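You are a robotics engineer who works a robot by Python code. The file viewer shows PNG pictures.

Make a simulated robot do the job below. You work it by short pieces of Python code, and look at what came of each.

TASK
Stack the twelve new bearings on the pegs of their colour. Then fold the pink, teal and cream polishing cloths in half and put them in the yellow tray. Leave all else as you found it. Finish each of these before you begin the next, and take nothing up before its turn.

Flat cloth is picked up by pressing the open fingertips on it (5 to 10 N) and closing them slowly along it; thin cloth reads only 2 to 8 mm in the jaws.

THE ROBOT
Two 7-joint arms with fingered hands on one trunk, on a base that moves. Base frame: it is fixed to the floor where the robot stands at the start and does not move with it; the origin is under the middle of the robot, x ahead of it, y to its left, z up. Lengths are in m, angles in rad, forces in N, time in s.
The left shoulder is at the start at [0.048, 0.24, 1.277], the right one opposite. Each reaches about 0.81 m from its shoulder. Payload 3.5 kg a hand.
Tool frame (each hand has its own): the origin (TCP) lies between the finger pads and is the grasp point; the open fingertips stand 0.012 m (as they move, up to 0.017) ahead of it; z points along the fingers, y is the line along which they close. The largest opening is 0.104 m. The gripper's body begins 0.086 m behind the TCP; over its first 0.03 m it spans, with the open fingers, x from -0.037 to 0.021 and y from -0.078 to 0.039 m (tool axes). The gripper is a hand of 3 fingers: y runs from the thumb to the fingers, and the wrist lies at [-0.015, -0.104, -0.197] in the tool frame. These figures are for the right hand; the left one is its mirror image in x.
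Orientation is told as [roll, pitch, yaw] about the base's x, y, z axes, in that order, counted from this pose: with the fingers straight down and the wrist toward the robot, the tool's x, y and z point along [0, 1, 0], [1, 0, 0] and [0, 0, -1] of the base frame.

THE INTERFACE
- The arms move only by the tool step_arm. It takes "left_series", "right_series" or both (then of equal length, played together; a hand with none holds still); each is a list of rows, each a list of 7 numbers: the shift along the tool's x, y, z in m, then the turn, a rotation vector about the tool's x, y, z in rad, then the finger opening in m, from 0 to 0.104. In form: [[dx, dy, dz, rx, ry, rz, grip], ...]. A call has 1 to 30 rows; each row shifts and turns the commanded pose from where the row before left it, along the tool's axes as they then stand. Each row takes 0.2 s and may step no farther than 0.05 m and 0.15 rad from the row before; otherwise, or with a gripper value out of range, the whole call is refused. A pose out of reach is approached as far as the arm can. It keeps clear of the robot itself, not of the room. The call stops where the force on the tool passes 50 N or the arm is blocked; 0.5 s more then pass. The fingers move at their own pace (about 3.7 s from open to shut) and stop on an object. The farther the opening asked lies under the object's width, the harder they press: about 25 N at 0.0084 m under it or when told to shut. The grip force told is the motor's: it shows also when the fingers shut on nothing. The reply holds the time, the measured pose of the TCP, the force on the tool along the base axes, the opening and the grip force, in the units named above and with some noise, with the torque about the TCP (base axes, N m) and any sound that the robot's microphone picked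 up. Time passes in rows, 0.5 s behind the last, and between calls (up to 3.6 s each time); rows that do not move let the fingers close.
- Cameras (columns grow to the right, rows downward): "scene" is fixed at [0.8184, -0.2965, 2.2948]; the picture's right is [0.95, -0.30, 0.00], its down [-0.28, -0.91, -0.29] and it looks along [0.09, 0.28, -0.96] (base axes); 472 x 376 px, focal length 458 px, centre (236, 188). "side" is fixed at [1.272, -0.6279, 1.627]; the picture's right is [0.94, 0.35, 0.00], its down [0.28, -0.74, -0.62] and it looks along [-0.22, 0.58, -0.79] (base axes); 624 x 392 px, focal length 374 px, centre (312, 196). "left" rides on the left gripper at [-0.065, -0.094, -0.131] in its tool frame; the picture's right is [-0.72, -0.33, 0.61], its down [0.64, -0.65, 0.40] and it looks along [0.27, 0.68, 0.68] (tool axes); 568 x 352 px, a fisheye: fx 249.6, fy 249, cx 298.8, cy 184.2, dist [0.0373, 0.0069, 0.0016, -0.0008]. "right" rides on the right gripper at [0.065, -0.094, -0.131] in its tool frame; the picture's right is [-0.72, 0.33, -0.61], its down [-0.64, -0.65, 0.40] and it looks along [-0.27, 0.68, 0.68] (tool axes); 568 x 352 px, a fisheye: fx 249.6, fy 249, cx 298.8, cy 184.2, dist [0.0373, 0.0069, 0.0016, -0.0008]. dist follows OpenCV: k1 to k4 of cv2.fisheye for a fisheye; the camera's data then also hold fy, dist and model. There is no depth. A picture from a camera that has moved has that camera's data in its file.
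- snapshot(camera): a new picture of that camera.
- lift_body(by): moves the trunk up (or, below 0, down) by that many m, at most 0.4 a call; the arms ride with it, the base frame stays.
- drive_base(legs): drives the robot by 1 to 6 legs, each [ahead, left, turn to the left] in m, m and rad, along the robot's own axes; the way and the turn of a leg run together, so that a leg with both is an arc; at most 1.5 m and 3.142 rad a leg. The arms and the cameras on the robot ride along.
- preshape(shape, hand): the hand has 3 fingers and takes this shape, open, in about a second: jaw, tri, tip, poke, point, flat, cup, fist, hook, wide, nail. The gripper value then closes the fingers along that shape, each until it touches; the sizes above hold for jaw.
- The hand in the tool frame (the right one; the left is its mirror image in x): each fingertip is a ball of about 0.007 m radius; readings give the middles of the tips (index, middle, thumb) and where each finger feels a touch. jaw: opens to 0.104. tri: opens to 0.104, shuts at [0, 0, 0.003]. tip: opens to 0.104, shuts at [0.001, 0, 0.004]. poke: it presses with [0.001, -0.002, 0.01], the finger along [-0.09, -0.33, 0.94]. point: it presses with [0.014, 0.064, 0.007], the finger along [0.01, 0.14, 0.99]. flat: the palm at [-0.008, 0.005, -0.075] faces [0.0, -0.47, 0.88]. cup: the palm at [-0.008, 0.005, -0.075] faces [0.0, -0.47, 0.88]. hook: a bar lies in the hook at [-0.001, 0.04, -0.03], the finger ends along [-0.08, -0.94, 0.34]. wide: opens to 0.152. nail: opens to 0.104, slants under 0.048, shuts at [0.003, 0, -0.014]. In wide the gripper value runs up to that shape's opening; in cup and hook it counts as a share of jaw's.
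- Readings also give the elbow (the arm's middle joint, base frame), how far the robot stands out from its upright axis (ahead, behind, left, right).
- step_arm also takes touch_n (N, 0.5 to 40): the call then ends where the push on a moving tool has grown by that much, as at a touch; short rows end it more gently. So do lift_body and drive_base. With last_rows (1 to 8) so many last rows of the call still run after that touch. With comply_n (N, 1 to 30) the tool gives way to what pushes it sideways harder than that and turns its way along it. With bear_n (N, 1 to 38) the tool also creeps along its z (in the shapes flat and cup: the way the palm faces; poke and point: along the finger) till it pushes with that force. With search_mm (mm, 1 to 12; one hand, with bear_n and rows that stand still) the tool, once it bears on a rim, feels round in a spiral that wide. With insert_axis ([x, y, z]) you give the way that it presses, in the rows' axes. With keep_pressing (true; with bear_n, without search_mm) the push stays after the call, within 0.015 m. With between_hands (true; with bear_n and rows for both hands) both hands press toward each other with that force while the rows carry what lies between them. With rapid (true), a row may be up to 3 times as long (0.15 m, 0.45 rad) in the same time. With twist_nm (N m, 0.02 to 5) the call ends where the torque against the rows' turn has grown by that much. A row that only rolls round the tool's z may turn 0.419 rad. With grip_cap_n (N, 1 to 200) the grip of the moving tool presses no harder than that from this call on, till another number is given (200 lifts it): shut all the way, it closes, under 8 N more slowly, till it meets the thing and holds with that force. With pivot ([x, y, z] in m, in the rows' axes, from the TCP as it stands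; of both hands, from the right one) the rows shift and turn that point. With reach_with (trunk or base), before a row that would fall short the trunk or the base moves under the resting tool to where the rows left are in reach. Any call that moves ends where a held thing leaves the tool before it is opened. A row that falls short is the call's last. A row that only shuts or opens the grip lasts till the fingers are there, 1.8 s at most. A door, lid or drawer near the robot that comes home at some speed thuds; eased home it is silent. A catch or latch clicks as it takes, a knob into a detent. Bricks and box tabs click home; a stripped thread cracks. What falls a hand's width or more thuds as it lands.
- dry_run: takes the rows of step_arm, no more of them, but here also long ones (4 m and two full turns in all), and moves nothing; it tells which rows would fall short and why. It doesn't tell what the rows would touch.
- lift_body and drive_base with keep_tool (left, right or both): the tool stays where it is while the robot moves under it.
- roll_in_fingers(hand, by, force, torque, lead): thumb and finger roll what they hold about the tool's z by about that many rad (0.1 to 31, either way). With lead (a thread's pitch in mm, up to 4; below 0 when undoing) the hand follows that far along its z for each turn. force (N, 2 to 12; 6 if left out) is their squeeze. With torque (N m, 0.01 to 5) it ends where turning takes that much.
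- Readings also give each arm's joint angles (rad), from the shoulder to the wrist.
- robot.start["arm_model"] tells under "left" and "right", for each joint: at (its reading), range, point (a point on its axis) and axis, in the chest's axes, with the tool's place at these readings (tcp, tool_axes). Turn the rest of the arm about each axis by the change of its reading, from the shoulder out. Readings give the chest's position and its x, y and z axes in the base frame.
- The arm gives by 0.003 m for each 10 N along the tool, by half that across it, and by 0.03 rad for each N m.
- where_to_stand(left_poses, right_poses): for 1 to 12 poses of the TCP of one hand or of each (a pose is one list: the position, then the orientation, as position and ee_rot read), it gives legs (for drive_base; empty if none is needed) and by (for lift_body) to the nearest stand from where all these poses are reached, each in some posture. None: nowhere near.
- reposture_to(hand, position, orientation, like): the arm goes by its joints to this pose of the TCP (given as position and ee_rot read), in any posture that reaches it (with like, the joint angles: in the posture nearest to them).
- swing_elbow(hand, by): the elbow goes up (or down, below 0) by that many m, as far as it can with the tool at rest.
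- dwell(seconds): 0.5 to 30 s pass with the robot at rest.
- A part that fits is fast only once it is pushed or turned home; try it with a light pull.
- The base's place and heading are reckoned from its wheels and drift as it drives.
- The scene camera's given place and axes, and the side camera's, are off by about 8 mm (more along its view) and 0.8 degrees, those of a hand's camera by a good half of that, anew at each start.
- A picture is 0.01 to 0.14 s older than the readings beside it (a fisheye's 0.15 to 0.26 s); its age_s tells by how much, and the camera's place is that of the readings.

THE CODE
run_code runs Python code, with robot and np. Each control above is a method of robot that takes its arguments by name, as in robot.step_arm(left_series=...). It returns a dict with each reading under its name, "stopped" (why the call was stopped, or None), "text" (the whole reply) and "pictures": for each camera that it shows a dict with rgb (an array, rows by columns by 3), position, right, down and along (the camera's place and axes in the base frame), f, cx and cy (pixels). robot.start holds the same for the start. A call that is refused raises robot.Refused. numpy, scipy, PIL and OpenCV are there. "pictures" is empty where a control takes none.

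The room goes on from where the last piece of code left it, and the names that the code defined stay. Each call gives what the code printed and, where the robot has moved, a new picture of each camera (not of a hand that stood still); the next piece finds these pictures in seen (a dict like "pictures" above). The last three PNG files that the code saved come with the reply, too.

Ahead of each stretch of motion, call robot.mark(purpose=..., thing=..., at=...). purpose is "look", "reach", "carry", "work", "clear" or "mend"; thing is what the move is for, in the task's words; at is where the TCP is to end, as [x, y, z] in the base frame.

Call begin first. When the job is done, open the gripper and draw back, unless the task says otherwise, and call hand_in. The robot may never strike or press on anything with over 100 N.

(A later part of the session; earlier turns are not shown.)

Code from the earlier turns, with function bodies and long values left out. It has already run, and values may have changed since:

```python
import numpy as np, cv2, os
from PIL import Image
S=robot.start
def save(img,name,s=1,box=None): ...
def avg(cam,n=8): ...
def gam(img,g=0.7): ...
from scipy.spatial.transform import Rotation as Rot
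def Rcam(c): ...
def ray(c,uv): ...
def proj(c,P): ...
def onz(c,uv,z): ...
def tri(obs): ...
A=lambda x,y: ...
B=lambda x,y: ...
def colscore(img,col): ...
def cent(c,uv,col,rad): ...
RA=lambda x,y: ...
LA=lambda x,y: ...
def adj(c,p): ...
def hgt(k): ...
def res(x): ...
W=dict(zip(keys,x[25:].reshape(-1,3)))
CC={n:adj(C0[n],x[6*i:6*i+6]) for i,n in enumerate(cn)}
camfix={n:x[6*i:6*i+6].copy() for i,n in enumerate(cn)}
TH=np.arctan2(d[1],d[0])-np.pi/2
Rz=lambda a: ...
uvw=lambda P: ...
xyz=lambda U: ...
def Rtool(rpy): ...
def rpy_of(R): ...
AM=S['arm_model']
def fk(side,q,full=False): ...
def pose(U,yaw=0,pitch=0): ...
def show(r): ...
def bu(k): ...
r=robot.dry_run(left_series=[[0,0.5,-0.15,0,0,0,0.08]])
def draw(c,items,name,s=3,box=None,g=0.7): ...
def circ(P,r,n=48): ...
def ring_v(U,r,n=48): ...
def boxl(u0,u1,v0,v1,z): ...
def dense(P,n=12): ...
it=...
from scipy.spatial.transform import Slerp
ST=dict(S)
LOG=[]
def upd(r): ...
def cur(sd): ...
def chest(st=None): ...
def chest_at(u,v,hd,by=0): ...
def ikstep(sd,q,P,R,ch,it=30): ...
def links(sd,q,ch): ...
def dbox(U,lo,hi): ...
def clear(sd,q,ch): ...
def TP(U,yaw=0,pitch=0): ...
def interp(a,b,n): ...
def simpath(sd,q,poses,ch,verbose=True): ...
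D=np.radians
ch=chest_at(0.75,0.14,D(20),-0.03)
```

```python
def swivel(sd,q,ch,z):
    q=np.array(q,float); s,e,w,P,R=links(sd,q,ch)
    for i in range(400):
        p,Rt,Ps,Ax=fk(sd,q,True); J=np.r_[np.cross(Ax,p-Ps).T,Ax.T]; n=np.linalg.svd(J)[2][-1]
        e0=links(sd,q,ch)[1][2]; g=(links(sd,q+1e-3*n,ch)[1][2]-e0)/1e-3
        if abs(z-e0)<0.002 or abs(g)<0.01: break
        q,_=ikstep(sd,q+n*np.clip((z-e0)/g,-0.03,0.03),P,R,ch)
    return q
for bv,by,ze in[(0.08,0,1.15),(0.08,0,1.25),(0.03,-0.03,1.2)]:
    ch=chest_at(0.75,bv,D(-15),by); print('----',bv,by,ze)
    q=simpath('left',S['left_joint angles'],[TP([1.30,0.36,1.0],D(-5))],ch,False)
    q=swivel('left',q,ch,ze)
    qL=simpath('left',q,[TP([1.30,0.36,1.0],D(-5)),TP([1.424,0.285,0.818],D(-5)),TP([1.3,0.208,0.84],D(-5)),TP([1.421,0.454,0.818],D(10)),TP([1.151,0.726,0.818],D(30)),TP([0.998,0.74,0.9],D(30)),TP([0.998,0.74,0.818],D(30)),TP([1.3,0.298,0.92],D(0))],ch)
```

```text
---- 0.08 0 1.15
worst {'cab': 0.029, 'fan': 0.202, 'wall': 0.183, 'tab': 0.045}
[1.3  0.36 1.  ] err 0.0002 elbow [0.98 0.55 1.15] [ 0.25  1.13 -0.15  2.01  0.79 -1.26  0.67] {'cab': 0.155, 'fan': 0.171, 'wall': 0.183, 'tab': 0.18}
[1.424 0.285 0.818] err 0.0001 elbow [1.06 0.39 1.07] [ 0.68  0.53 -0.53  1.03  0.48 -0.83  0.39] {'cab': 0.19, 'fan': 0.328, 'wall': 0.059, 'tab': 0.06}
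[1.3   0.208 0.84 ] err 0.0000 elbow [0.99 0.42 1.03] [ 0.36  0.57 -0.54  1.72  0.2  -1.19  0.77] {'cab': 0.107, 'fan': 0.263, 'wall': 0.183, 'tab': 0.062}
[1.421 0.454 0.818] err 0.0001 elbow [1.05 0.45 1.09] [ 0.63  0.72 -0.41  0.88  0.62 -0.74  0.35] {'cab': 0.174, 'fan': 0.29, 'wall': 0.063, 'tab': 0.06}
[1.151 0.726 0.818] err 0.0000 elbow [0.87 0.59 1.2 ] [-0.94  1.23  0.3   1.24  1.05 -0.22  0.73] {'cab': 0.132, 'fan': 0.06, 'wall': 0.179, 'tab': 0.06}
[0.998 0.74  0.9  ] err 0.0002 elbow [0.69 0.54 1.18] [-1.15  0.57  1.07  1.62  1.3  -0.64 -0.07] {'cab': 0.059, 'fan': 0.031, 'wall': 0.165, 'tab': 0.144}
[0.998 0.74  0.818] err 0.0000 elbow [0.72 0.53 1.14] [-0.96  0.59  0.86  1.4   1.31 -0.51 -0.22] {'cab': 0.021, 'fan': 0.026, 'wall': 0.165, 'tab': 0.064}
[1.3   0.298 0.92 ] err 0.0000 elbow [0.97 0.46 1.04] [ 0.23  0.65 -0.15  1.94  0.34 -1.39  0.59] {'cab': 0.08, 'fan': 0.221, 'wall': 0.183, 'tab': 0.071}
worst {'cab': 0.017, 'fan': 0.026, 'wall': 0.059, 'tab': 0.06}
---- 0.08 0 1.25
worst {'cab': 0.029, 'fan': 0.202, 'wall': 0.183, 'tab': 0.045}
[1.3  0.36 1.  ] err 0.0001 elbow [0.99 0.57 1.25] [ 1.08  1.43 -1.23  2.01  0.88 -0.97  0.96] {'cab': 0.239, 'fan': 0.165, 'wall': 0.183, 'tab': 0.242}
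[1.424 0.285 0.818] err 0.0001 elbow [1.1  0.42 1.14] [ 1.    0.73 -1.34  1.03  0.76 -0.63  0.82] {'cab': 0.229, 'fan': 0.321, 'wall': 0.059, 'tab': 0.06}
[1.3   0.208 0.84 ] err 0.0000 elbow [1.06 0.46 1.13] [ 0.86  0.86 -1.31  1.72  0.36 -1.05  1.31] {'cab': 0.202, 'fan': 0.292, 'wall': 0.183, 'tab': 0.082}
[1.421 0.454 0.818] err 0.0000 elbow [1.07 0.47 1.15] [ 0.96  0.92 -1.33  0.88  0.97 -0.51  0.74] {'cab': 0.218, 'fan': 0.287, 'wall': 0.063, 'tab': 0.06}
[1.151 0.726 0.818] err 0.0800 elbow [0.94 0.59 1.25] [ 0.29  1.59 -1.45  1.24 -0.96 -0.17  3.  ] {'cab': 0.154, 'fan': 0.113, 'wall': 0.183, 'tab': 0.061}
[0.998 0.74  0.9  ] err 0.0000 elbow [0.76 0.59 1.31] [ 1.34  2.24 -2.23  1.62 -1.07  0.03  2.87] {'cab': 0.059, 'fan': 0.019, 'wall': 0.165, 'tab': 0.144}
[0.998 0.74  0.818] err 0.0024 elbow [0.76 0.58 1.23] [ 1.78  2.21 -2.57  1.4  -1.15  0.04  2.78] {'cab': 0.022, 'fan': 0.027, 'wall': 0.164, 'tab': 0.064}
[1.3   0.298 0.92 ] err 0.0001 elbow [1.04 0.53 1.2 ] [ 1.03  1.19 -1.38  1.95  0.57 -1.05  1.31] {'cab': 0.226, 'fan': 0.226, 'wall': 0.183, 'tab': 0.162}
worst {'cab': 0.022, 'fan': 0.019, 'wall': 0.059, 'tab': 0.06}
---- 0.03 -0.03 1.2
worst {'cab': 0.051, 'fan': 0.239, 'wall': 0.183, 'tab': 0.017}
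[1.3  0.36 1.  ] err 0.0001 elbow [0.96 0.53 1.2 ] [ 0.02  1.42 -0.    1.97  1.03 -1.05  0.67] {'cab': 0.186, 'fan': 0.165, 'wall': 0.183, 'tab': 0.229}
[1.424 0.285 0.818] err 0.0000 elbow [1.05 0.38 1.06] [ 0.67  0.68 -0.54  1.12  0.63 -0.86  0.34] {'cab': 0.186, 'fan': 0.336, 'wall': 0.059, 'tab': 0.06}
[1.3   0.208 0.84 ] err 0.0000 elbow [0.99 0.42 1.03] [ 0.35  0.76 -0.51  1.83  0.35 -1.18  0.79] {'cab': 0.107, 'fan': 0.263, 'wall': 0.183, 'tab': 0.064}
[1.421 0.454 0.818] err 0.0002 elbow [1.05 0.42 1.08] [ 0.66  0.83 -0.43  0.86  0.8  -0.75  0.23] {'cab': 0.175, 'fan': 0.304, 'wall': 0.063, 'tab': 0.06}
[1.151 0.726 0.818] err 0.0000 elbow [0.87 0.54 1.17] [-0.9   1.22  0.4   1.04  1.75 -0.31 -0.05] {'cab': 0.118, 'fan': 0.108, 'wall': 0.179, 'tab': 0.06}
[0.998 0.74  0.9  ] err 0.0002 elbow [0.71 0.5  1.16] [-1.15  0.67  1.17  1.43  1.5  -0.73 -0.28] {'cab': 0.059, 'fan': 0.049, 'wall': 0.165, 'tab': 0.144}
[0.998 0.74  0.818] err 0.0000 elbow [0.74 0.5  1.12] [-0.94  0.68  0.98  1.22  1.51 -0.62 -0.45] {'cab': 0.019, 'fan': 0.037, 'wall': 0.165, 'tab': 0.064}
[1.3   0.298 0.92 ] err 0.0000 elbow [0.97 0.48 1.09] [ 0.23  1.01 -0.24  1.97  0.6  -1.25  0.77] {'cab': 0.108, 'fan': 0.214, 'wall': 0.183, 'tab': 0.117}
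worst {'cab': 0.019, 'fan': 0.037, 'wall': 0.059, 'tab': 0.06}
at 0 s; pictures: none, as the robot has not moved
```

```python
import io,contextlib
def quiet(f,*a,**k):
    with contextlib.redirect_stdout(io.StringIO()) as b: r=f(*a,**k)
    return r,b.getvalue()
for bu_,bv,hd,by,ze in[(0.75,0.08,-15,0,1.13),(0.76,0.08,-10,-0.03,1.13),(0.75,0.03,-15,-0.03,1.12),(0.75,0.14,15,0,1.13)]:
    ch=chest_at(bu_,bv,D(hd),by); print('----',bv,hd,by,ze)
    q,_=quiet(simpath,'left',S['left_joint angles'],[TP([1.30,0.3,0.95],D(0))],ch,False)
    q=swivel('left',q,ch,ze)
    for yw in(50,70,90):
        print(yw); qL=simpath('left',q,[TP([1.03,0.7,0.9],D(yw)),TP([0.998,0.74,0.818],D(yw))],ch)
```

```text
---- 0.08 -15 0 1.13
50
[1.03 0.7  0.9 ] err 0.0002 elbow [0.91 0.58 1.37] [ 0.31  1.99 -1.69  1.89 -0.37 -0.51  3.  ] {'cab': 0.101, 'fan': 0.106, 'wall': 0.195, 'tab': 0.142}
[0.998 0.74  0.818] err 0.0002 elbow [0.87 0.6  1.28] [ 1.22  1.84 -2.54  1.54 -0.56 -0.42  3.  ] {'cab': 0.038, 'fan': 0.055, 'wall': 0.155, 'tab': 0.061}
worst {'cab': 0.038, 'fan': 0.055, 'wall': 0.155, 'tab': 0.061}
70
[1.03 0.7  0.9 ] err 0.0001 elbow [0.94 0.58 1.37] [ 0.02  1.99 -1.41  1.94  0.12 -0.6   2.97] {'cab': 0.116, 'fan': 0.14, 'wall': 0.186, 'tab': 0.142}
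[0.998 0.74  0.818] err 0.0031 elbow [0.92 0.6  1.29] [ 0.59  1.72 -2.01  1.61 -0.05 -0.54  3.  ] {'cab': 0.062, 'fan': 0.092, 'wall': 0.146, 'tab': 0.06}
worst {'cab': 0.062, 'fan': 0.092, 'wall': 0.146, 'tab': 0.06}
90
[1.03 0.7  0.9 ] err 0.0002 elbow [0.96 0.57 1.37] [-0.11  1.99 -1.2   1.92  0.62 -0.67  2.88] {'cab': 0.129, 'fan': 0.163, 'wall': 0.183, 'tab': 0.142}
[0.998 0.74  0.818] err 0.0000 elbow [0.95 0.59 1.29] [-0.13  1.71 -1.28  1.61  0.45 -0.59  2.95] {'cab': 0.072, 'fan': 0.119, 'wall': 0.143, 'tab': 0.06}
worst {'cab': 0.072, 'fan': 0.119, 'wall': 0.143, 'tab': 0.06}
---- 0.08 -10 -0.03 1.13
50
[1.03 0.7  0.9 ] err 0.0001 elbow [0.84 0.59 1.35] [ 0.55  2.07 -1.66  1.97  0.01 -0.45  2.45] {'cab': 0.101, 'fan': 0.067, 'wall': 0.195, 'tab': 0.142}
[0.998 0.74  0.818] err 0.0000 elbow [0.84 0.61 1.28] [ 0.89  1.86 -2.13  1.66 -0.39 -0.4   2.79] {'cab': 0.038, 'fan': 0.037, 'wall': 0.155, 'tab': 0.061}
worst {'cab': 0.038, 'fan': 0.037, 'wall': 0.155, 'tab': 0.061}
70
[1.03 0.7  0.9 ] err 0.0001 elbow [0.87 0.59 1.35] [ 0.36  2.04 -1.45  2.01  0.4  -0.66  2.49] {'cab': 0.116, 'fan': 0.084, 'wall': 0.186, 'tab': 0.142}
[0.998 0.74  0.818] err 0.0000 elbow [0.88 0.61 1.28] [ 0.44  1.8  -1.71  1.72  0.1  -0.56  2.76] {'cab': 0.062, 'fan': 0.06, 'wall': 0.146, 'tab': 0.06}
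worst {'cab': 0.062, 'fan': 0.06, 'wall': 0.146, 'tab': 0.06}
90
[1.03 0.7  0.9 ] err 0.0001 elbow [0.88 0.59 1.34] [ 0.31  1.99 -1.31  1.99  0.76 -0.86  2.51] {'cab': 0.129, 'fan': 0.086, 'wall': 0.183, 'tab': 0.142}
[0.998 0.74  0.818] err 0.0000 elbow [0.9  0.61 1.28] [ 0.28  1.77 -1.48  1.72  0.56 -0.7   2.66] {'cab': 0.072, 'fan': 0.07, 'wall': 0.143, 'tab': 0.06}
worst {'cab': 0.072, 'fan': 0.07, 'wall': 0.143, 'tab': 0.06}
---- 0.03 -15 -0.03 1.12
50
[1.03 0.7  0.9 ] err 0.0001 elbow [0.71 0.49 1.13] [-1.01  0.6   1.14  1.74  0.84 -0.93  0.55] {'cab': 0.083, 'fan': 0.101, 'wall': 0.195, 'tab': 0.142}
[0.998 0.74  0.818] err 0.0000 elbow [0.73 0.49 1.11] [-0.91  0.62  0.98  1.39  0.93 -0.66  0.32] {'cab': 0.024, 'fan': 0.056, 'wall': 0.155, 'tab': 0.061}
worst {'cab': 0.024, 'fan': 0.056, 'wall': 0.155, 'tab': 0.061}
70
[1.03 0.7  0.9 ] err 0.0001 elbow [0.73 0.49 1.11] [-0.92  0.62  1.1   1.8   0.58 -1.17  0.98] {'cab': 0.066, 'fan': 0.11, 'wall': 0.186, 'tab': 0.142}
[0.998 0.74  0.818] err 0.0000 elbow [0.74 0.48 1.09] [-0.83  0.6   0.96  1.47  0.56 -0.87  0.87] {'cab': 0.026, 'fan': 0.081, 'wall': 0.146, 'tab': 0.06}
worst {'cab': 0.026, 'fan': 0.081, 'wall': 0.146, 'tab': 0.06}
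90
[1.03 0.7  0.9 ] err 0.0001 elbow [0.75 0.5  1.1 ] [-0.83  0.68  1.03  1.79  0.45 -1.43  1.33] {'cab': 0.056, 'fan': 0.114, 'wall': 0.183, 'tab': 0.142}
[0.998 0.74  0.818] err 0.0000 elbow [0.76 0.48 1.08] [-0.76  0.65  0.91  1.48  0.39 -1.12  1.27] {'cab': 0.027, 'fan': 0.094, 'wall': 0.143, 'tab': 0.06}
worst {'cab': 0.027, 'fan': 0.094, 'wall': 0.143, 'tab': 0.06}
---- 0.14 15 0 1.13
50
[1.03 0.7  0.9 ] err 0.0000 elbow [0.7  0.68 1.21] [ 0.49  1.39 -0.92  1.94  0.5  -1.02  1.51] {'cab': 0.101, 'fan': -0.044, 'wall': 0.195, 'tab': 0.142}
[0.998 0.74  0.818] err 0.0000 elbow [0.7  0.67 1.19] [ 0.36  1.32 -0.99  1.68  0.35 -0.75  1.58] {'cab': 0.035, 'fan': -0.037, 'wall': 0.155, 'tab': 0.061}
worst {'cab': 0.035, 'fan': -0.044, 'wall': 0.155, 'tab': 0.061}
70
[1.03 0.7  0.9 ] err 0.0000 elbow [0.72 0.67 1.18] [ 0.5   1.26 -0.85  1.93  0.48 -1.36  1.73] {'cab': 0.111, 'fan': -0.036, 'wall': 0.186, 'tab': 0.142}
[0.998 0.74  0.818] err 0.0000 elbow [0.71 0.66 1.16] [ 0.37  1.23 -0.91  1.69  0.37 -1.07  1.78] {'cab': 0.046, 'fan': -0.029, 'wall': 0.146, 'tab': 0.06}
worst {'cab': 0.046, 'fan': -0.036, 'wall': 0.146, 'tab': 0.06}
90
[1.03 0.7  0.9 ] err 0.0000 elbow [0.75 0.66 1.15] [ 0.51  1.1  -0.76  1.85  0.47 -1.66  1.9 ] {'cab': 0.098, 'fan': -0.022, 'wall': 0.183, 'tab': 0.142}
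[0.998 0.74  0.818] err 0.0000 elbow [0.73 0.65 1.13] [ 0.38  1.09 -0.8   1.63  0.4  -1.36  1.93] {'cab': 0.049, 'fan': -0.016, 'wall': 0.143, 'tab': 0.06}
worst {'cab': 0.049, 'fan': -0.022, 'wall': 0.143, 'tab': 0.06}
at 0 s; pictures: none, as the robot has not moved
```

```python
def rows_from(start,poses,grips):
    P,R=start; rows=[]
    for (P2,R2),g in zip(poses,grips):
        rows.append([float(a) for a in list(R.T@(P2-P))+list(Rot.from_matrix(R.T@R2).as_rotvec())+[g]]); P,R=P2,R2
    return rows
def curve(start,wps,rad=0.04):
    """dense poses along waypoints, corners rounded"""
    K=[start]+list(wps); n=len(K); Pk=np.array([k[0] for k in K]); out=[]
    L=np.linalg.norm(np.diff(Pk,axis=0),axis=1)+1e-9
    cut=[0]+[min(rad,0.5*L[i-1],0.5*L[i]) for i in range(1,n-1)]+[0]
    lin=lambda s:np.array([np.interp(s,np.arange(n),Pk[:,j]) for j in range(3)])
    for i in range(n-1):
        a=i+cut[i]/L[i]; b=i+1-cut[i+1]/L[i]
        for s in np.linspace(a,b,40): out.append((s,lin(s)))
        if i<n-2:
            c=i+1+cut[i+1]/L[i+1]; p0,p1,p2=lin(b),Pk[i+1],lin(c)
            for t in np.linspace(0,1,30): out.append(((1-t)**2*b+2*t*(1-t)*(i+1)+t*t*c,(1-t)**2*p0+2*t*(1-t)*p1+t*t*p2))
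    s=np.clip([o[0] for o in out],0,n-1); P=np.array([o[1] for o in out])
    return s,P,Slerp(np.arange(n),Rot.from_matrix([k[1] for k in K]))
def plan(start,wps,step=0.04,rstep=0.12,rad=0.04,n=None,ease=1.5):
    s,P,sl=curve(start,wps,rad); Rs=sl(s)
    d=np.maximum(np.linalg.norm(np.diff(P,axis=0),axis=1)/step,(Rs[:-1].inv()*Rs[1:]).magnitude()/rstep)
    c=np.r_[0,np.cumsum(d+1e-9)]
    if n is None: n=max(1,int(np.ceil(c[-1]+ease)))
    k=np.arange(n)+0.5; v=np.minimum(1,np.minimum(k,n-k)/max(ease,1e-6)); t=np.cumsum(v)/v.sum()*c[-1]
    ss=np.clip(np.interp(t,c,s),0,len(wps)); PP=np.array([np.interp(t,c,P[:,j]) for j in range(3)]).T
    return [(p,R) for p,R in zip(PP,sl(ss).as_matrix())]
GR={'left':0.104,'right':0.104}
def rep(r,sds=('left','right')):
    print('t',r.get('clock'),'stopped:',r['stopped'],{k:v for k,v in r.items() if k not in S})
    for sd in sds:
        P,R=cur(sd); e=rpy_of(Rz(-TH)@R)
        print(' ',sd,'uvz',uvw(P),'rpy',np.round(np.degrees(e),1),'F',r[sd+'_force'],'w',r[sd+'_grip_width'],'gf',r[sd+'_gripper_force'],'elb',np.round(uvw(r[sd+'_elbow']),3),'q',r[sd+'_joint angles'])
def go(left=None,right=None,gl=None,gr=None,step=0.04,rstep=0.12,rad=0.04,n=None,hold=0,ease=1.5,show=True,**kw):
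    W_={k:v for k,v in(('left',left),('right',right)) if v is not None}
    if n is None: n=max(len(plan(cur(sd),w,step,rstep,rad,None,ease)) for sd,w in W_.items())
    a={}
    for sd,w in W_.items():
        g={'left':gl,'right':gr}[sd]
        ps=plan(cur(sd),w,step,rstep,rad,n,ease); ps=ps+[ps[-1]]*hold
        if g is None: gs=[GR[sd]]*len(ps)
        elif callable(g): gs=[g(i,len(ps)) for i in range(len(ps))]
        else: gs=[g]*len(ps)
        GR[sd]=gs[-1]; a[sd+'_series']=rows_from(cur(sd),ps,gs)
    r=upd(robot.step_arm(**a,**kw))
    if show: rep(r,list(W_))
    return r
def mark(p,thing,P): robot.mark(purpose=p,thing=thing,at=[float(a) for a in P])
SL=(0.76,0.06,D(-15))
def to_robot(pose_,stand):
    R=Rz(TH+stand[2]); return R.T@(pose_[0]-xyz([stand[0],stand[1],0])),R.T@pose_[1]
tl=to_robot(TP([1.29,0.37,0.985],D(-3)),SL); print(tl[0],rpy_of(tl[1]))
tr=(np.array([0.47,-0.17,0.975]),Rtool([0,0,0]))
ch=chest()
for sd,t in(('left',tl),('right',tr)): simpath(sd,ST[sd+'_joint angles'],[t],ch)
```

```text
[0.4317 0.4366 0.985 ] [0.     0.     0.2094]
[0.3436 0.5089 0.985 ] err 0.0000 elbow [0.   0.44 1.04] [ 0.12  0.64  0.31  2.05  0.57 -1.55  0.23] {'cab': 0.008, 'fan': 0.217, 'wall': 0.396, 'tab': 0.687}
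worst {'cab': 0.0, 'fan': 0.217, 'wall': 0.396, 'tab': 0.687}
[ 0.4933 -0.0802  0.975 ] err 0.0000 elbow [ 0.36 -0.37  1.29] [ 1.77  0.74 -2.09  2.1  -2.44  1.11 -1.46] {'cab': 0.482, 'fan': 0.706, 'wall': 0.954, 'tab': 0.545}
worst {'cab': 0.396, 'fan': 0.623, 'wall': 0.878, 'tab': 0.505}
at 0 s; pictures: none, as the robot has not moved
```

```python
tl=to_robot(TP([1.29,0.36,1.04],D(-5)),SL)
mid=(np.array([0.41,0.32,1.03]),Rtool([0,0,0.05]))
qpl=simpath('left',ST['left_joint angles'],[mid,tl],ch)
qpr=simpath('right',ST['right_joint angles'],[tr],ch)
mark('reach','green bearing',tl[0])
r=go(left=[mid,tl],right=[tr],gl=0.076,gr=0.06)
print(r['text'])
```

```text
[0.3438 0.3903 1.03  ] err 0.0002 elbow [0.04 0.42 1.03] [ 0.25  0.56  0.11  2.35  0.53 -1.83  0.36] {'cab': 0.034, 'fan': 0.31, 'wall': 0.457, 'tab': 0.708}
[0.3479 0.4999 1.04  ] err 0.0000 elbow [0.04 0.45 1.05] [ 0.27  0.66  0.32  2.1   0.63 -1.73  0.23] {'cab': 0.038, 'fan': 0.221, 'wall': 0.405, 'tab': 0.707}
worst {'cab': 0.034, 'fan': 0.221, 'wall': 0.405, 'tab': 0.69}
[ 0.4933 -0.0802  0.975 ] err 0.0000 elbow [ 0.36 -0.37  1.29] [ 1.77  0.74 -2.09  2.1  -2.44  1.11 -1.46] {'cab': 0.482, 'fan': 0.706, 'wall': 0.954, 'tab': 0.545}
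worst {'cab': 0.396, 'fan': 0.623, 'wall': 0.878, 'tab': 0.505}
t 1.8 stopped: None {"left joints allow a turn about the tool's z of": [3.491, -0.698], "right joints allow a turn about the tool's z of": [5.236, -0.873]}
  left uvz [0.3477 0.5001 1.0403] rpy [-0.2 -0.1 20.6] F [-0.5, -0.2, 0.1] w 0.0771 gf 0.1 elb [0.034 0.449 1.055] q [0.258, 0.672, 0.318, 2.105, 0.641, -1.724, 0.234]
  right uvz [ 0.4934 -0.08    0.9752] rpy [ 0.1  0.  10.7] F [0.1, 0.1, -0.2] w 0.0593 gf 0.1 elb [ 0.36  -0.367  1.289] q [1.759, 0.745, -2.084, 2.1, -2.442, 1.119, -1.463]
clock: 1.8
left_position: [0.4342, 0.4272, 1.0403]
left_ee_rot: [-0.004, -0.002, 0.173]
left_force: [-0.5, -0.2, 0.1]
left_wrist_torque: [0.03, -0.06, 0.03]
left_grip_width: 0.0771
left_gripper_force: 0.1
left_shape: jaw
left_fingertips: [[-0.0056, 0.0454, 0.0043], [0.0102, 0.045, 0.0038], [0.0001, -0.0453, 0.0028]]
left_joint angles: [0.258, 0.672, 0.318, 2.105, 0.641, -1.724, 0.234]
left_elbow: [0.116, 0.435, 1.055]
right_position: [0.4701, -0.1698, 0.9752]
right_ee_rot: [0.002, 0.0, 0.0]
right_force: [0.1, 0.1, -0.2]
right_wrist_torque: [0.01, -0.02, 0.01]
right_grip_width: 0.0593
right_gripper_force: 0.1
right_shape: jaw
right_fingertips: [[0.0057, 0.037, 0.0049], [-0.0114, 0.0364, 0.0044], [-0.0001, -0.038, 0.003]]
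right_joint angles: [1.759, 0.745, -2.084, 2.1, -2.442, 1.119, -1.463]
right_elbow: [0.286, -0.427, 1.289]
left joints allow a turn about the tool's z of: [3.491, -0.698]
right joints allow a turn about the tool's z of: [5.236, -0.873]
trunk travel left (down, up): [-0.373, 0.382]
robot x, y, heading: [0.0014, -0.0022, -0.001]
stands out: [0.54, 0.24, 0.5, 0.5]
chest position: [0.0276, 0.0, 1.2784]
chest axes: [[0.997, 0.0, -0.0768], [0.0, 1.0, -0.0001], [0.0768, 0.0001, 0.997]]
at 2 s; pictures: scene, right, left, side
```

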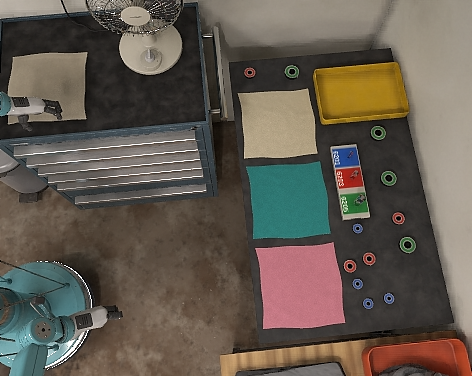

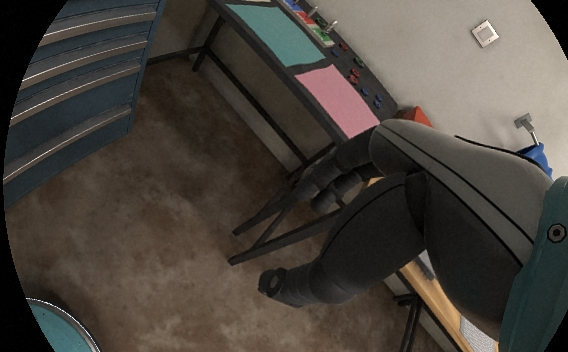

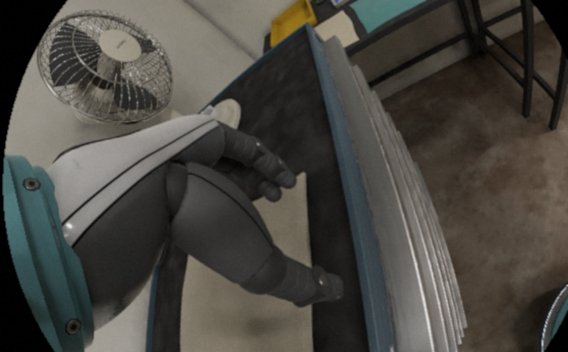

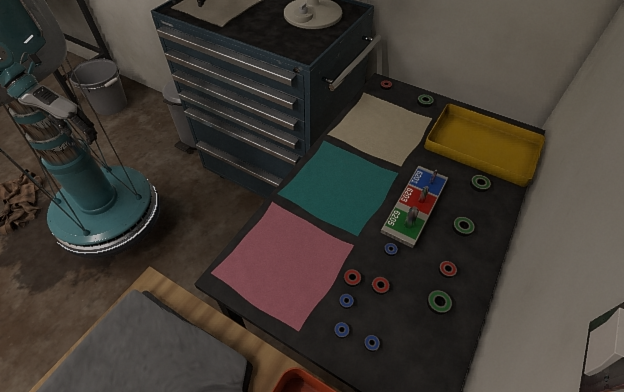

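```python
print(dict(ST['pictures']) .keys() if 'pictures' in ST else None)
def leftseq(y1,y2):
    pg=[1.3,0.208]; 
    return [TP([1.421,0.454,0.818],D(5)),TP(pg+[0.92],D(-5)),TP(pg+[0.84],D(-5)),TP([1.424,0.285,0.818],D(-5)),TP(pg+[0.92],D(-5)),TP([1.16,0.7,0.92],D(y1)),TP([1.151,0.726,0.818],D(y1)),TP(pg+[0.92],D(10)),TP([1.03,0.7,0.9],D(y2)),TP([0.998,0.74,0.818],D(y2)),TP([1.3,0.298,0.92],D(20))]
for st in[(0.76,0.06,D(-15)),(0.76,0.03,D(-10)),(0.77,0.06,D(-5))]:
  for ze in(1.06,1.12,1.16,1.2,1.25):
    ch=chest_at(*st); q=swivel('left',ST['left_joint angles'],ch,ze)
    for y1,y2 in((50,70),(60,90)):
        _,o=quiet(simpath,'left',q,leftseq(y1,y2),ch); L=o.strip().split('\n')
        print(np.round(st,2),ze,y1,y2,'maxerr',max(float(l.split('err ')[1][:6]) for l in L[:-1]),L[-1],L[9].split('elbow')[1].split('{')[0])
```

```text
dict_keys(['scene', 'right', 'left', 'side'])
[ 0.76  0.06 -0.26] 1.06 50 70 maxerr 0.0002 worst {'cab': -0.007, 'fan': 0.102, 'wall': 0.059, 'tab': 0.015}  [0.77 0.43 1.03] [-0.46  0.33  1.16  1.53  0.34 -1.    0.49] 
[ 0.76  0.06 -0.26] 1.06 60 90 maxerr 0.0002 worst {'cab': -0.014, 'fan': 0.134, 'wall': 0.059, 'tab': 0.015}  [0.8  0.42 1.02] [-0.34  0.33  1.15  1.54  0.05 -1.19  0.84] 
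[ 0.76  0.06 -0.26] 1.12 50 70 maxerr 0.0001 worst {'cab': -0.001, 'fan': 0.081, 'wall': 0.059, 'tab': 0.044}  [0.74 0.48 1.09] [-0.73  0.47  0.95  1.53  0.43 -0.89  0.84] 
[ 0.76  0.06 -0.26] 1.12 60 90 maxerr 0.0002 worst {'cab': -0.004, 'fan': 0.102, 'wall': 0.059, 'tab': 0.044}  [0.76 0.47 1.07] [-0.61  0.47  0.94  1.54  0.21 -1.15  1.16] 
[ 0.76  0.06 -0.26] 1.16 50 70 maxerr 0.0002 worst {'cab': 0.031, 'fan': 0.075, 'wall': 0.059, 'tab': 0.059}  [0.73 0.5  1.12] [-0.86  0.56  0.85  1.53  0.46 -0.82  1.02] 
[ 0.76  0.06 -0.26] 1.16 60 90 maxerr 0.0002 worst {'cab': 0.031, 'fan': 0.089, 'wall': 0.059, 'tab': 0.059}  [0.75 0.5  1.1 ] [-0.74  0.56  0.84  1.54  0.3  -1.11  1.34] 
[ 0.76  0.06 -0.26] 1.2 50 70 maxerr 0.0002 worst {'cab': 0.044, 'fan': 0.073, 'wall': 0.059, 'tab': 0.06}  [0.73 0.52 1.14] [-0.95  0.63  0.79  1.53  0.47 -0.77  1.16] 
[ 0.76  0.06 -0.26] 1.2 60 90 maxerr 0.0002 worst {'cab': 0.049, 'fan': 0.083, 'wall': 0.059, 'tab': 0.06}  [0.75 0.51 1.12] [-0.84  0.64  0.77  1.54  0.35 -1.07  1.47] 
[ 0.76  0.06 -0.26] 1.25 50 70 maxerr 0.0002 worst {'cab': 0.048, 'fan': 0.071, 'wall': 0.059, 'tab': 0.06}  [0.74 0.52 1.15] [-1.    0.67  0.75  1.53  0.47 -0.74  1.24] 
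[ 0.76  0.06 -0.26] 1.25 60 90 maxerr 0.0002 worst {'cab': 0.056, 'fan': 0.073, 'wall': 0.059, 'tab': 0.06}  [0.76 0.53 1.14] [-0.9   0.7   0.73  1.54  0.39 -1.04  1.56] 
[ 0.76  0.03 -0.17] 1.06 50 70 maxerr 0.0002 worst {'cab': -0.002, 'fan': 0.105, 'wall': 0.059, 'tab': 0.021}  [0.78 0.43 1.04] [-0.37  0.45  1.08  1.41  0.33 -0.99  0.46] 
[ 0.76  0.03 -0.17] 1.06 60 90 maxerr 0.0002 worst {'cab': -0.008, 'fan': 0.136, 'wall': 0.059, 'tab': 0.021}  [0.8  0.42 1.02] [-0.25  0.44  1.05  1.42  0.04 -1.16  0.83] 
[ 0.76  0.03 -0.17] 1.12 50 70 maxerr 0.0002 worst {'cab': 0.01, 'fan': 0.085, 'wall': 0.059, 'tab': 0.049}  [0.74 0.47 1.09] [-0.64  0.61  0.85  1.41  0.46 -0.87  0.81] 
[ 0.76  0.03 -0.17] 1.12 60 90 maxerr 0.0002 worst {'cab': 0.008, 'fan': 0.106, 'wall': 0.059, 'tab': 0.049}  [0.77 0.47 1.07] [-0.51  0.61  0.83  1.42  0.24 -1.12  1.15] 
[ 0.76  0.03 -0.17] 1.16 50 70 maxerr 0.0002 worst {'cab': 0.038, 'fan': 0.079, 'wall': 0.059, 'tab': 0.06}  [0.74 0.49 1.12] [-0.78  0.72  0.75  1.41  0.51 -0.79  1.01] 
[ 0.76  0.03 -0.17] 1.16 60 90 maxerr 0.0001 worst {'cab': 0.039, 'fan': 0.094, 'wall': 0.059, 'tab': 0.06}  [0.76 0.49 1.1 ] [-0.66  0.73  0.72  1.42  0.35 -1.07  1.34] 
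[ 0.76  0.03 -0.17] 1.2 50 70 maxerr 0.0001 worst {'cab': 0.047, 'fan': 0.079, 'wall': 0.059, 'tab': 0.06}  [0.74 0.51 1.15] [-0.88  0.8   0.68  1.41  0.53 -0.73  1.15] 
[ 0.76  0.03 -0.17] 1.2 60 90 maxerr 0.0001 worst {'cab': 0.054, 'fan': 0.091, 'wall': 0.059, 'tab': 0.06}  [0.76 0.51 1.13] [-0.76  0.82  0.64  1.42  0.42 -1.02  1.48] 
[ 0.76  0.03 -0.17] 1.25 50 70 maxerr 0.0001 worst {'cab': 0.048, 'fan': 0.079, 'wall': 0.059, 'tab': 0.06}  [0.74 0.51 1.15] [-0.9   0.82  0.67  1.41  0.53 -0.72  1.18] 
[ 0.76  0.03 -0.17] 1.25 60 90 maxerr 0.0001 worst {'cab': 0.058, 'fan': 0.09, 'wall': 0.059, 'tab': 0.06}  [0.76 0.52 1.14] [-0.8   0.85  0.61  1.42  0.44 -1.    1.53] 
[ 0.77  0.06 -0.09] 1.06 50 70 maxerr 0.0002 worst {'cab': -0.017, 'fan': 0.095, 'wall': 0.059, 'tab': 0.02}  [0.76 0.44 1.03] [-0.34  0.41  0.94  1.57  0.26 -1.05  0.55] 
[ 0.77  0.06 -0.09] 1.06 60 90 maxerr 0.0002 worst {'cab': -0.021, 'fan': 0.126, 'wall': 0.059, 'tab': 0.02}  [0.79 0.44 1.01] [-0.22  0.39  0.91  1.56 -0.01 -1.24  0.88] 
[ 0.77  0.06 -0.09] 1.12 50 70 maxerr 0.0002 worst {'cab': -0.008, 'fan': 0.069, 'wall': 0.059, 'tab': 0.044}  [0.72 0.5  1.08] [-0.6   0.61  0.74  1.57  0.37 -0.95  0.92] 
[ 0.77  0.06 -0.09] 1.12 60 90 maxerr 0.0002 worst {'cab': -0.012, 'fan': 0.087, 'wall': 0.059, 'tab': 0.044}  [0.75 0.49 1.06] [-0.46  0.59  0.71  1.56  0.17 -1.21  1.22] 
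[ 0.77  0.06 -0.09] 1.16 50 70 maxerr 0.0001 worst {'cab': 0.027, 'fan': 0.06, 'wall': 0.059, 'tab': 0.056}  [0.72 0.52 1.12] [-0.75  0.75  0.64  1.57  0.41 -0.88  1.14] 
[ 0.77  0.06 -0.09] 1.16 60 90 maxerr 0.0001 worst {'cab': 0.022, 'fan': 0.073, 'wall': 0.059, 'tab': 0.056}  [0.74 0.52 1.1 ] [-0.6   0.74  0.59  1.56  0.28 -1.17  1.42] 
[ 0.77  0.06 -0.09] 1.2 50 70 maxerr 0.0001 worst {'cab': 0.044, 'fan': 0.052, 'wall': 0.059, 'tab': 0.06}  [0.72 0.54 1.14] [-0.84  0.84  0.58  1.57  0.42 -0.83  1.29] 
[ 0.77  0.06 -0.09] 1.2 60 90 maxerr 0.0001 worst {'cab': 0.044, 'fan': 0.055, 'wall': 0.059, 'tab': 0.06}  [0.74 0.54 1.12] [-0.7   0.85  0.52  1.56  0.35 -1.12  1.57] 
[ 0.77  0.06 -0.09] 1.25 50 70 maxerr 0.0001 worst {'cab': 0.046, 'fan': 0.048, 'wall': 0.059, 'tab': 0.06}  [0.73 0.55 1.15] [-0.88  0.88  0.56  1.57  0.43 -0.81  1.34] 
[ 0.77  0.06 -0.09] 1.25 60 90 maxerr 0.0001 worst {'cab': 0.054, 'fan': 0.05, 'wall': 0.059, 'tab': 0.06}  [0.75 0.55 1.14] [-0.74  0.9   0.49  1.56  0.38 -1.1   1.64]
at 2 s; pictures: none, as the robot has not moved
```

```python
SL=(0.76,0.05,D(-13))
def base_uv():
    x,y,h=ST['robot x, y, heading']; U=uvw([x,y,0]); return np.array([U[0],U[1],h-TH])
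def leg_to(st,frm=None):
    b=base_uv() if frm is None else np.array(frm); d=Rz(-b[2])[:2,:2]@(np.array(st[:2])-b[:2]); th=st[2]-b[2]
    k=1 if abs(th)<1e-6 else (th/2)/np.sin(th/2); a=k*Rz(-th/2)[:2,:2]@d
    return [float(a[0]),float(a[1]),float(th)]
mark('reach','green bearing',ST['left_position'])
r=upd(robot.swing_elbow(hand='left',by=0.135)); rep(r,['left'])
leg=leg_to((0.58,0.05,SL[2])); print(leg)
mark('reach','green bearing',xyz([1.12,0.38,1.04]))
r=upd(robot.drive_base(legs=[leg])); rep(r); print(base_uv(),r['stands out'])
```

```text
t 3.2 stopped: None {}
  left uvz [0.3476 0.4995 1.0401] rpy [-0.  -0.1 20.6] F [0.8, 0.1, 0.1] w 0.0771 gf 0.0 elb [-0.025  0.533  1.186] q [0.051, 1.257, 0.091, 2.107, 0.927, -1.269, 0.684]
[0.581098661650906, 0.06447901415670261, -0.4118173984517235]
t 6.7 stopped: None {}
  left uvz [1.0909 0.3695 1.04  ] rpy [-0.1 -0.2 -3. ] F [-0.1, -0.2, 0.1] w 0.0771 gf 0.1 elb [0.762 0.549 1.185] q [0.049, 1.251, 0.094, 2.107, 0.927, -1.269, 0.681]
  right uvz [ 0.9914 -0.2199  0.9745] rpy [  0.    0.  -13.1] F [0.0, 0.0, 0.2] w 0.0593 gf 0.1 elb [ 0.754 -0.429  1.289] q [1.758, 0.744, -2.084, 2.098, -2.443, 1.119, -1.463]
[ 0.5744  0.0504 -0.2271] [0.54, 0.24, 0.6, 0.5]
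at 7 s; pictures: scene, right, left, side
```

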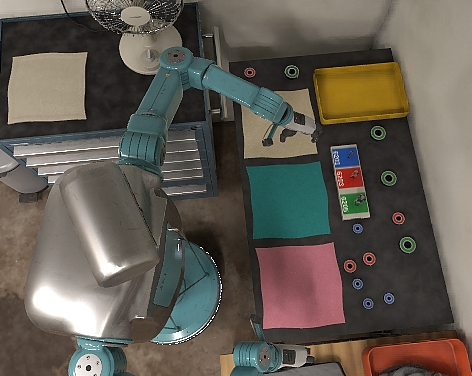

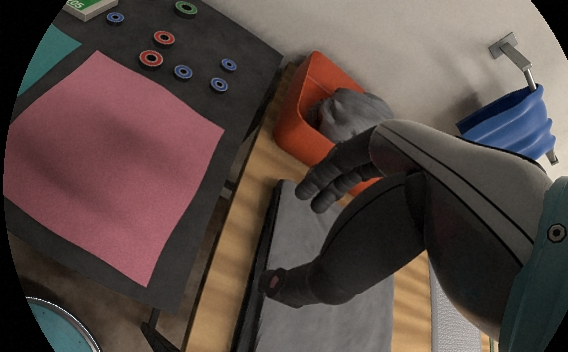

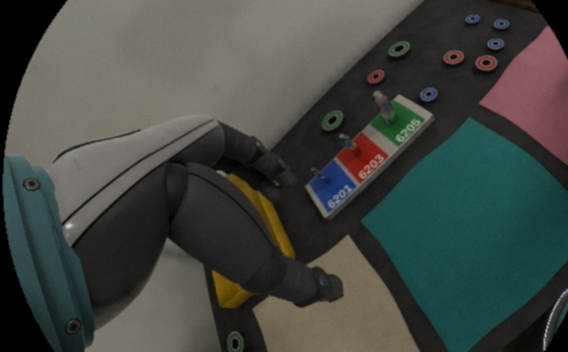

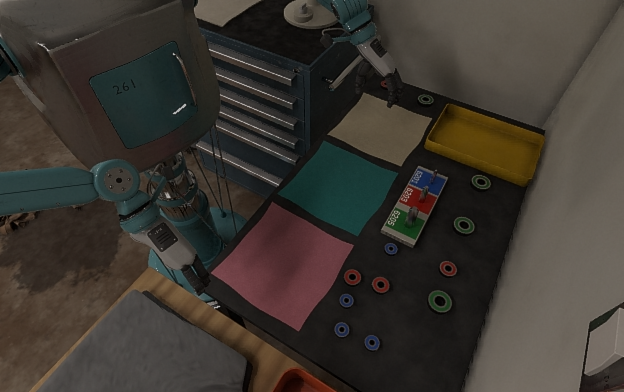

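```python
def fixc(c,name): return adj(c,camfix[name])
VIEWS={}
VIEWS['L1']=(avg('left',6),dict(ST)); VIEWS['R1']=(avg('right',6),dict(ST))
sd1=fixc(avg('side',4),'side'); sc1=fixc(avg('scene',4),'scene')
b=base_uv(); B0=xyz([b[0],b[1],0])
it=[(circ(B0+[0,0,z],0.2),(255,255,0)) for z in(0.9,1.1,1.3)]+[(circ(B0+[0,0,0.8],0.15),(0,255,0)),(np.array([B0,B0+[0,0,1.3]]),(255,0,0))]
draw(sd1,it,'a.png',3.5,(0,0,330,330),0.6)
draw(sc1,it+[(circ(B0+[0,0,0.2],0.245),(255,0,255))],'b.png',4,(0,120,300,376),0.6)
draw(fixc(VIEWS['L1'][0],'left'),[(W[k],(255,255,0)) for k in W],'c.png',4,(260,0,568,300))
P,e=tri([(sc1,(363,348)),(sd1,(288,369))]); print('bin rim',uvw(P),e)
```

```text
bin rim [ 1.2304 -0.2456  0.845 ] [np.float64(0.0034734597637803323), np.float64(0.003473459763780342)]
at 7 s; pictures: a.png, b.png, c.png
```

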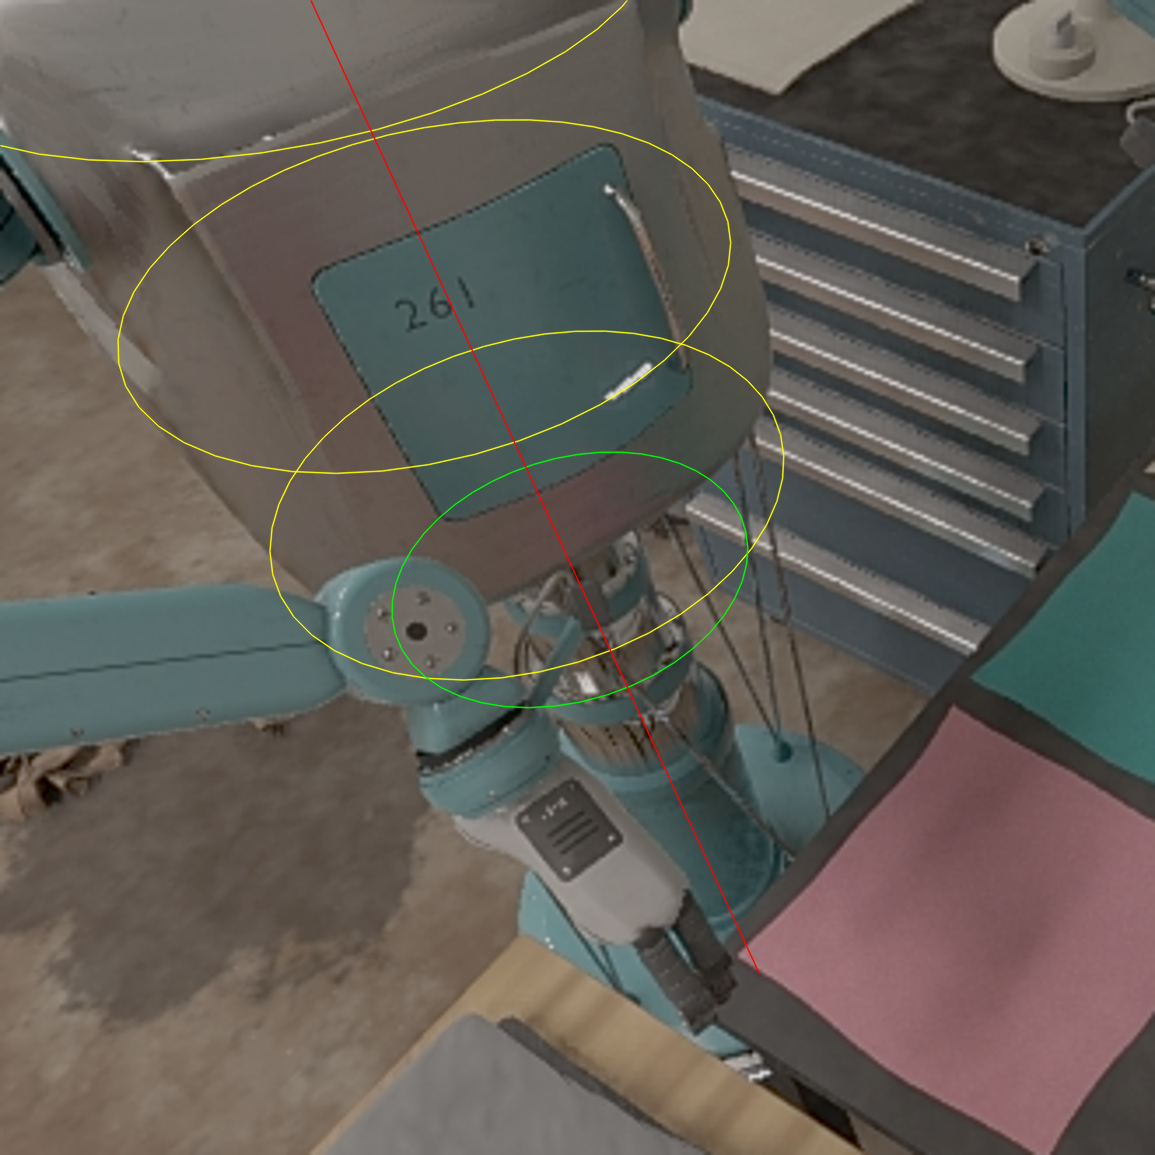

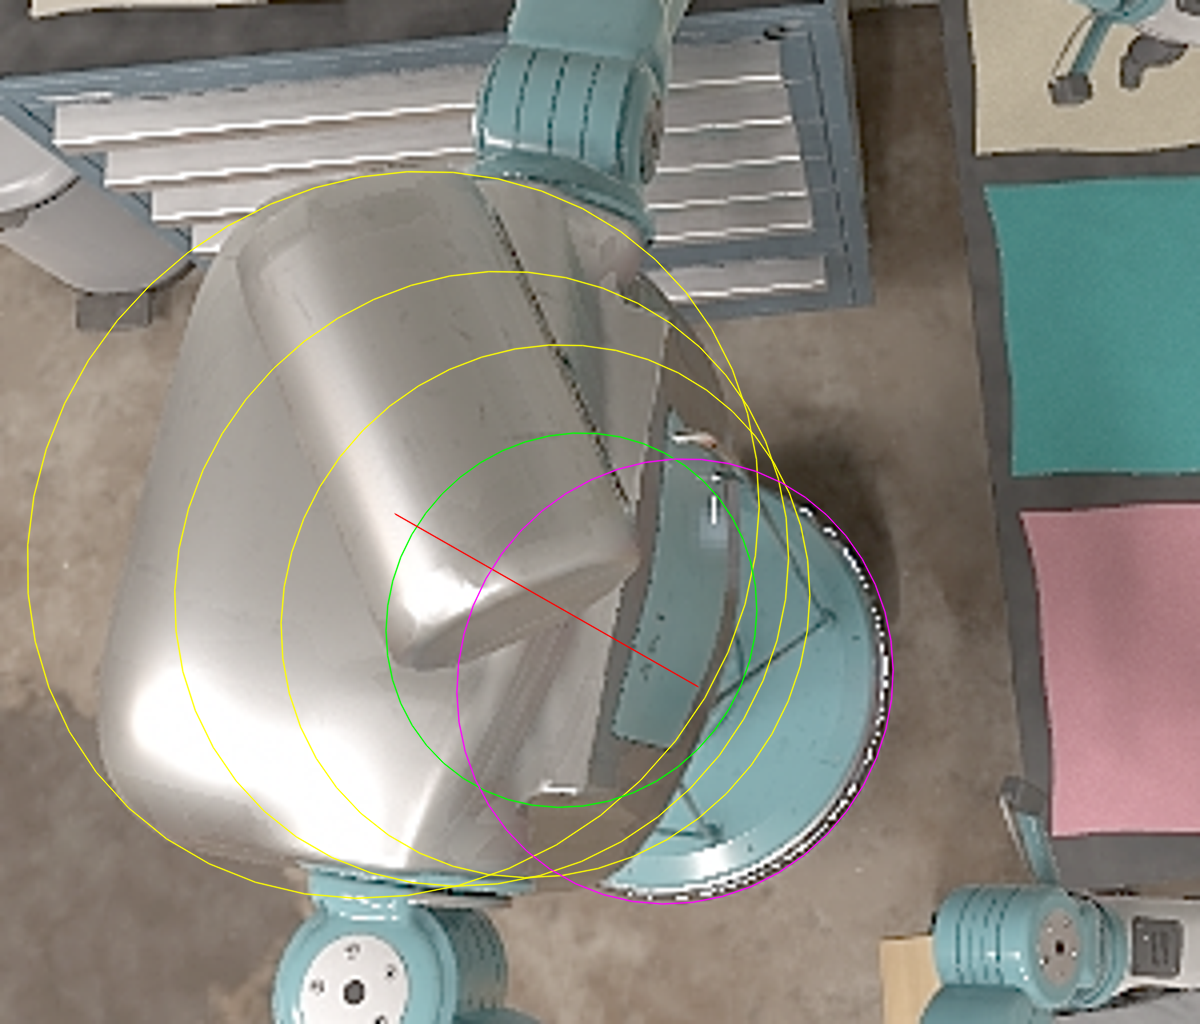

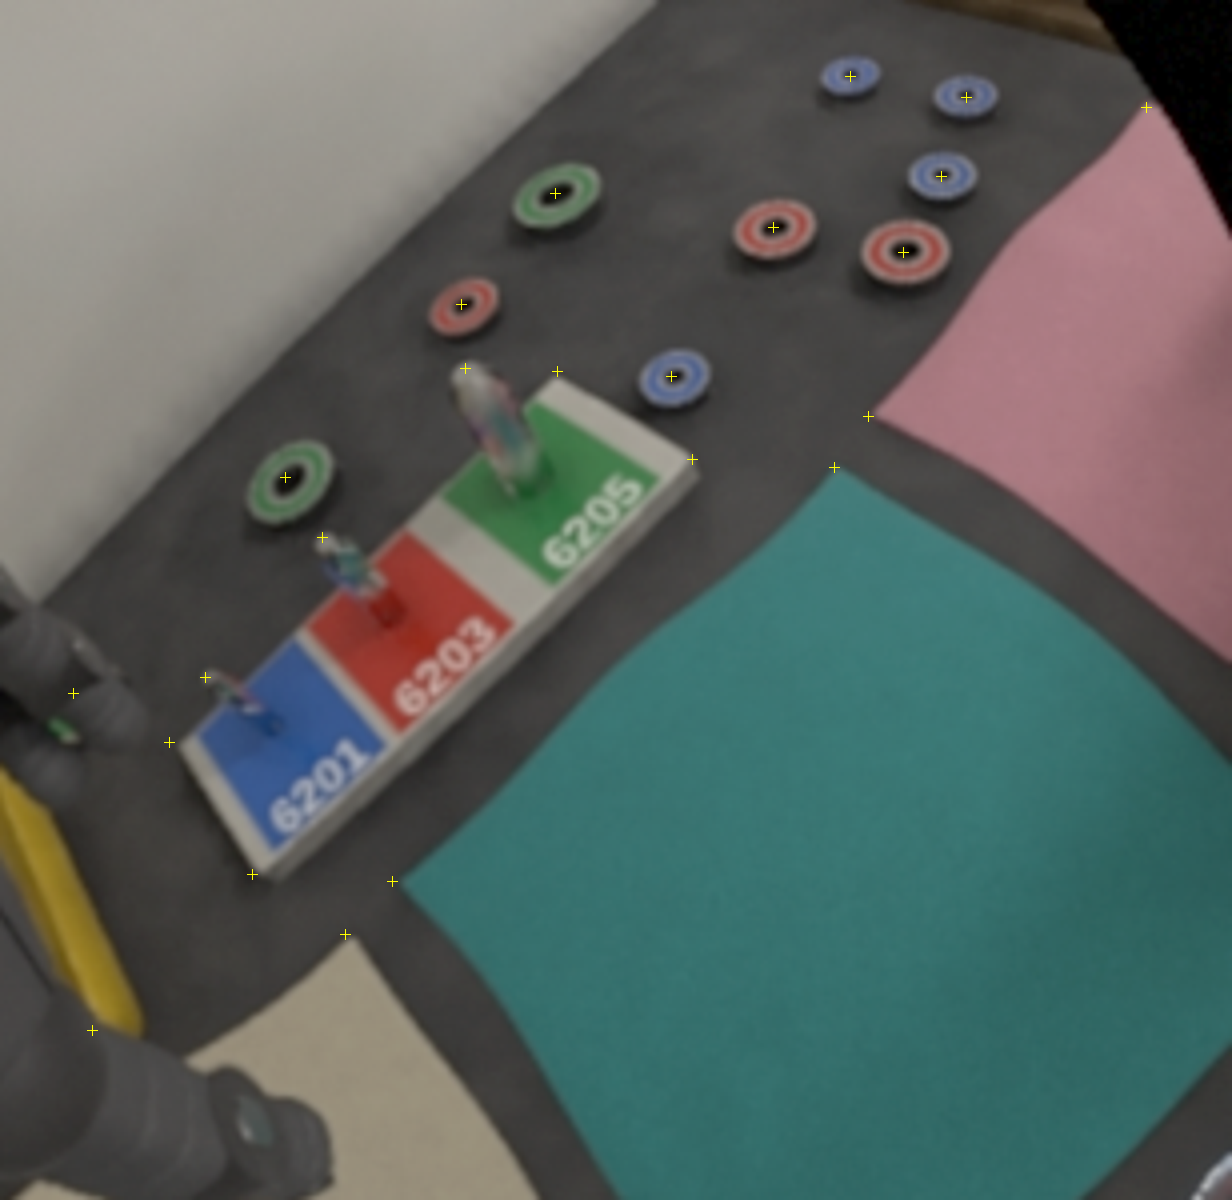

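```python
leg=leg_to((0.757,0.05,base_uv()[2])); leg[2]=0.0; print(leg)
mark('reach','green bearing',xyz([1.275,0.37,1.04]))
r=upd(robot.drive_base(legs=[leg])); rep(r); print(base_uv(),r['stands out'])
VIEWS['L2']=(avg('left',8),dict(ST)); VIEWS['R2']=(avg('right',6),dict(ST))
draw(fixc(VIEWS['L2'][0],'left'),[(W[k],(255,255,0)) for k in W],'c.png',4,(260,0,568,352))
```

```text
[0.17803827501022987, 0.040680469120450896, 0.0]
t 8.6 stopped: None {}
  left uvz [1.2707 0.3703 1.0398] rpy [-0.1 -0.2 -3. ] F [0.0, -0.4, -0.5] w 0.0771 gf 0.1 elb [0.942 0.55  1.185] q [0.049, 1.251, 0.094, 2.107, 0.927, -1.269, 0.681]
  right uvz [ 1.1713 -0.2192  0.9744] rpy [  0.   0. -13.] F [0.2, 0.2, -0.5] w 0.0593 gf 0.0 elb [ 0.934 -0.428  1.289] q [1.758, 0.744, -2.084, 2.098, -2.443, 1.119, -1.463]
[ 0.7514  0.0501 -0.2251] [0.54, 0.24, 0.6, 0.5]
at 9 s; pictures: scene, right, left, side, c.png
```

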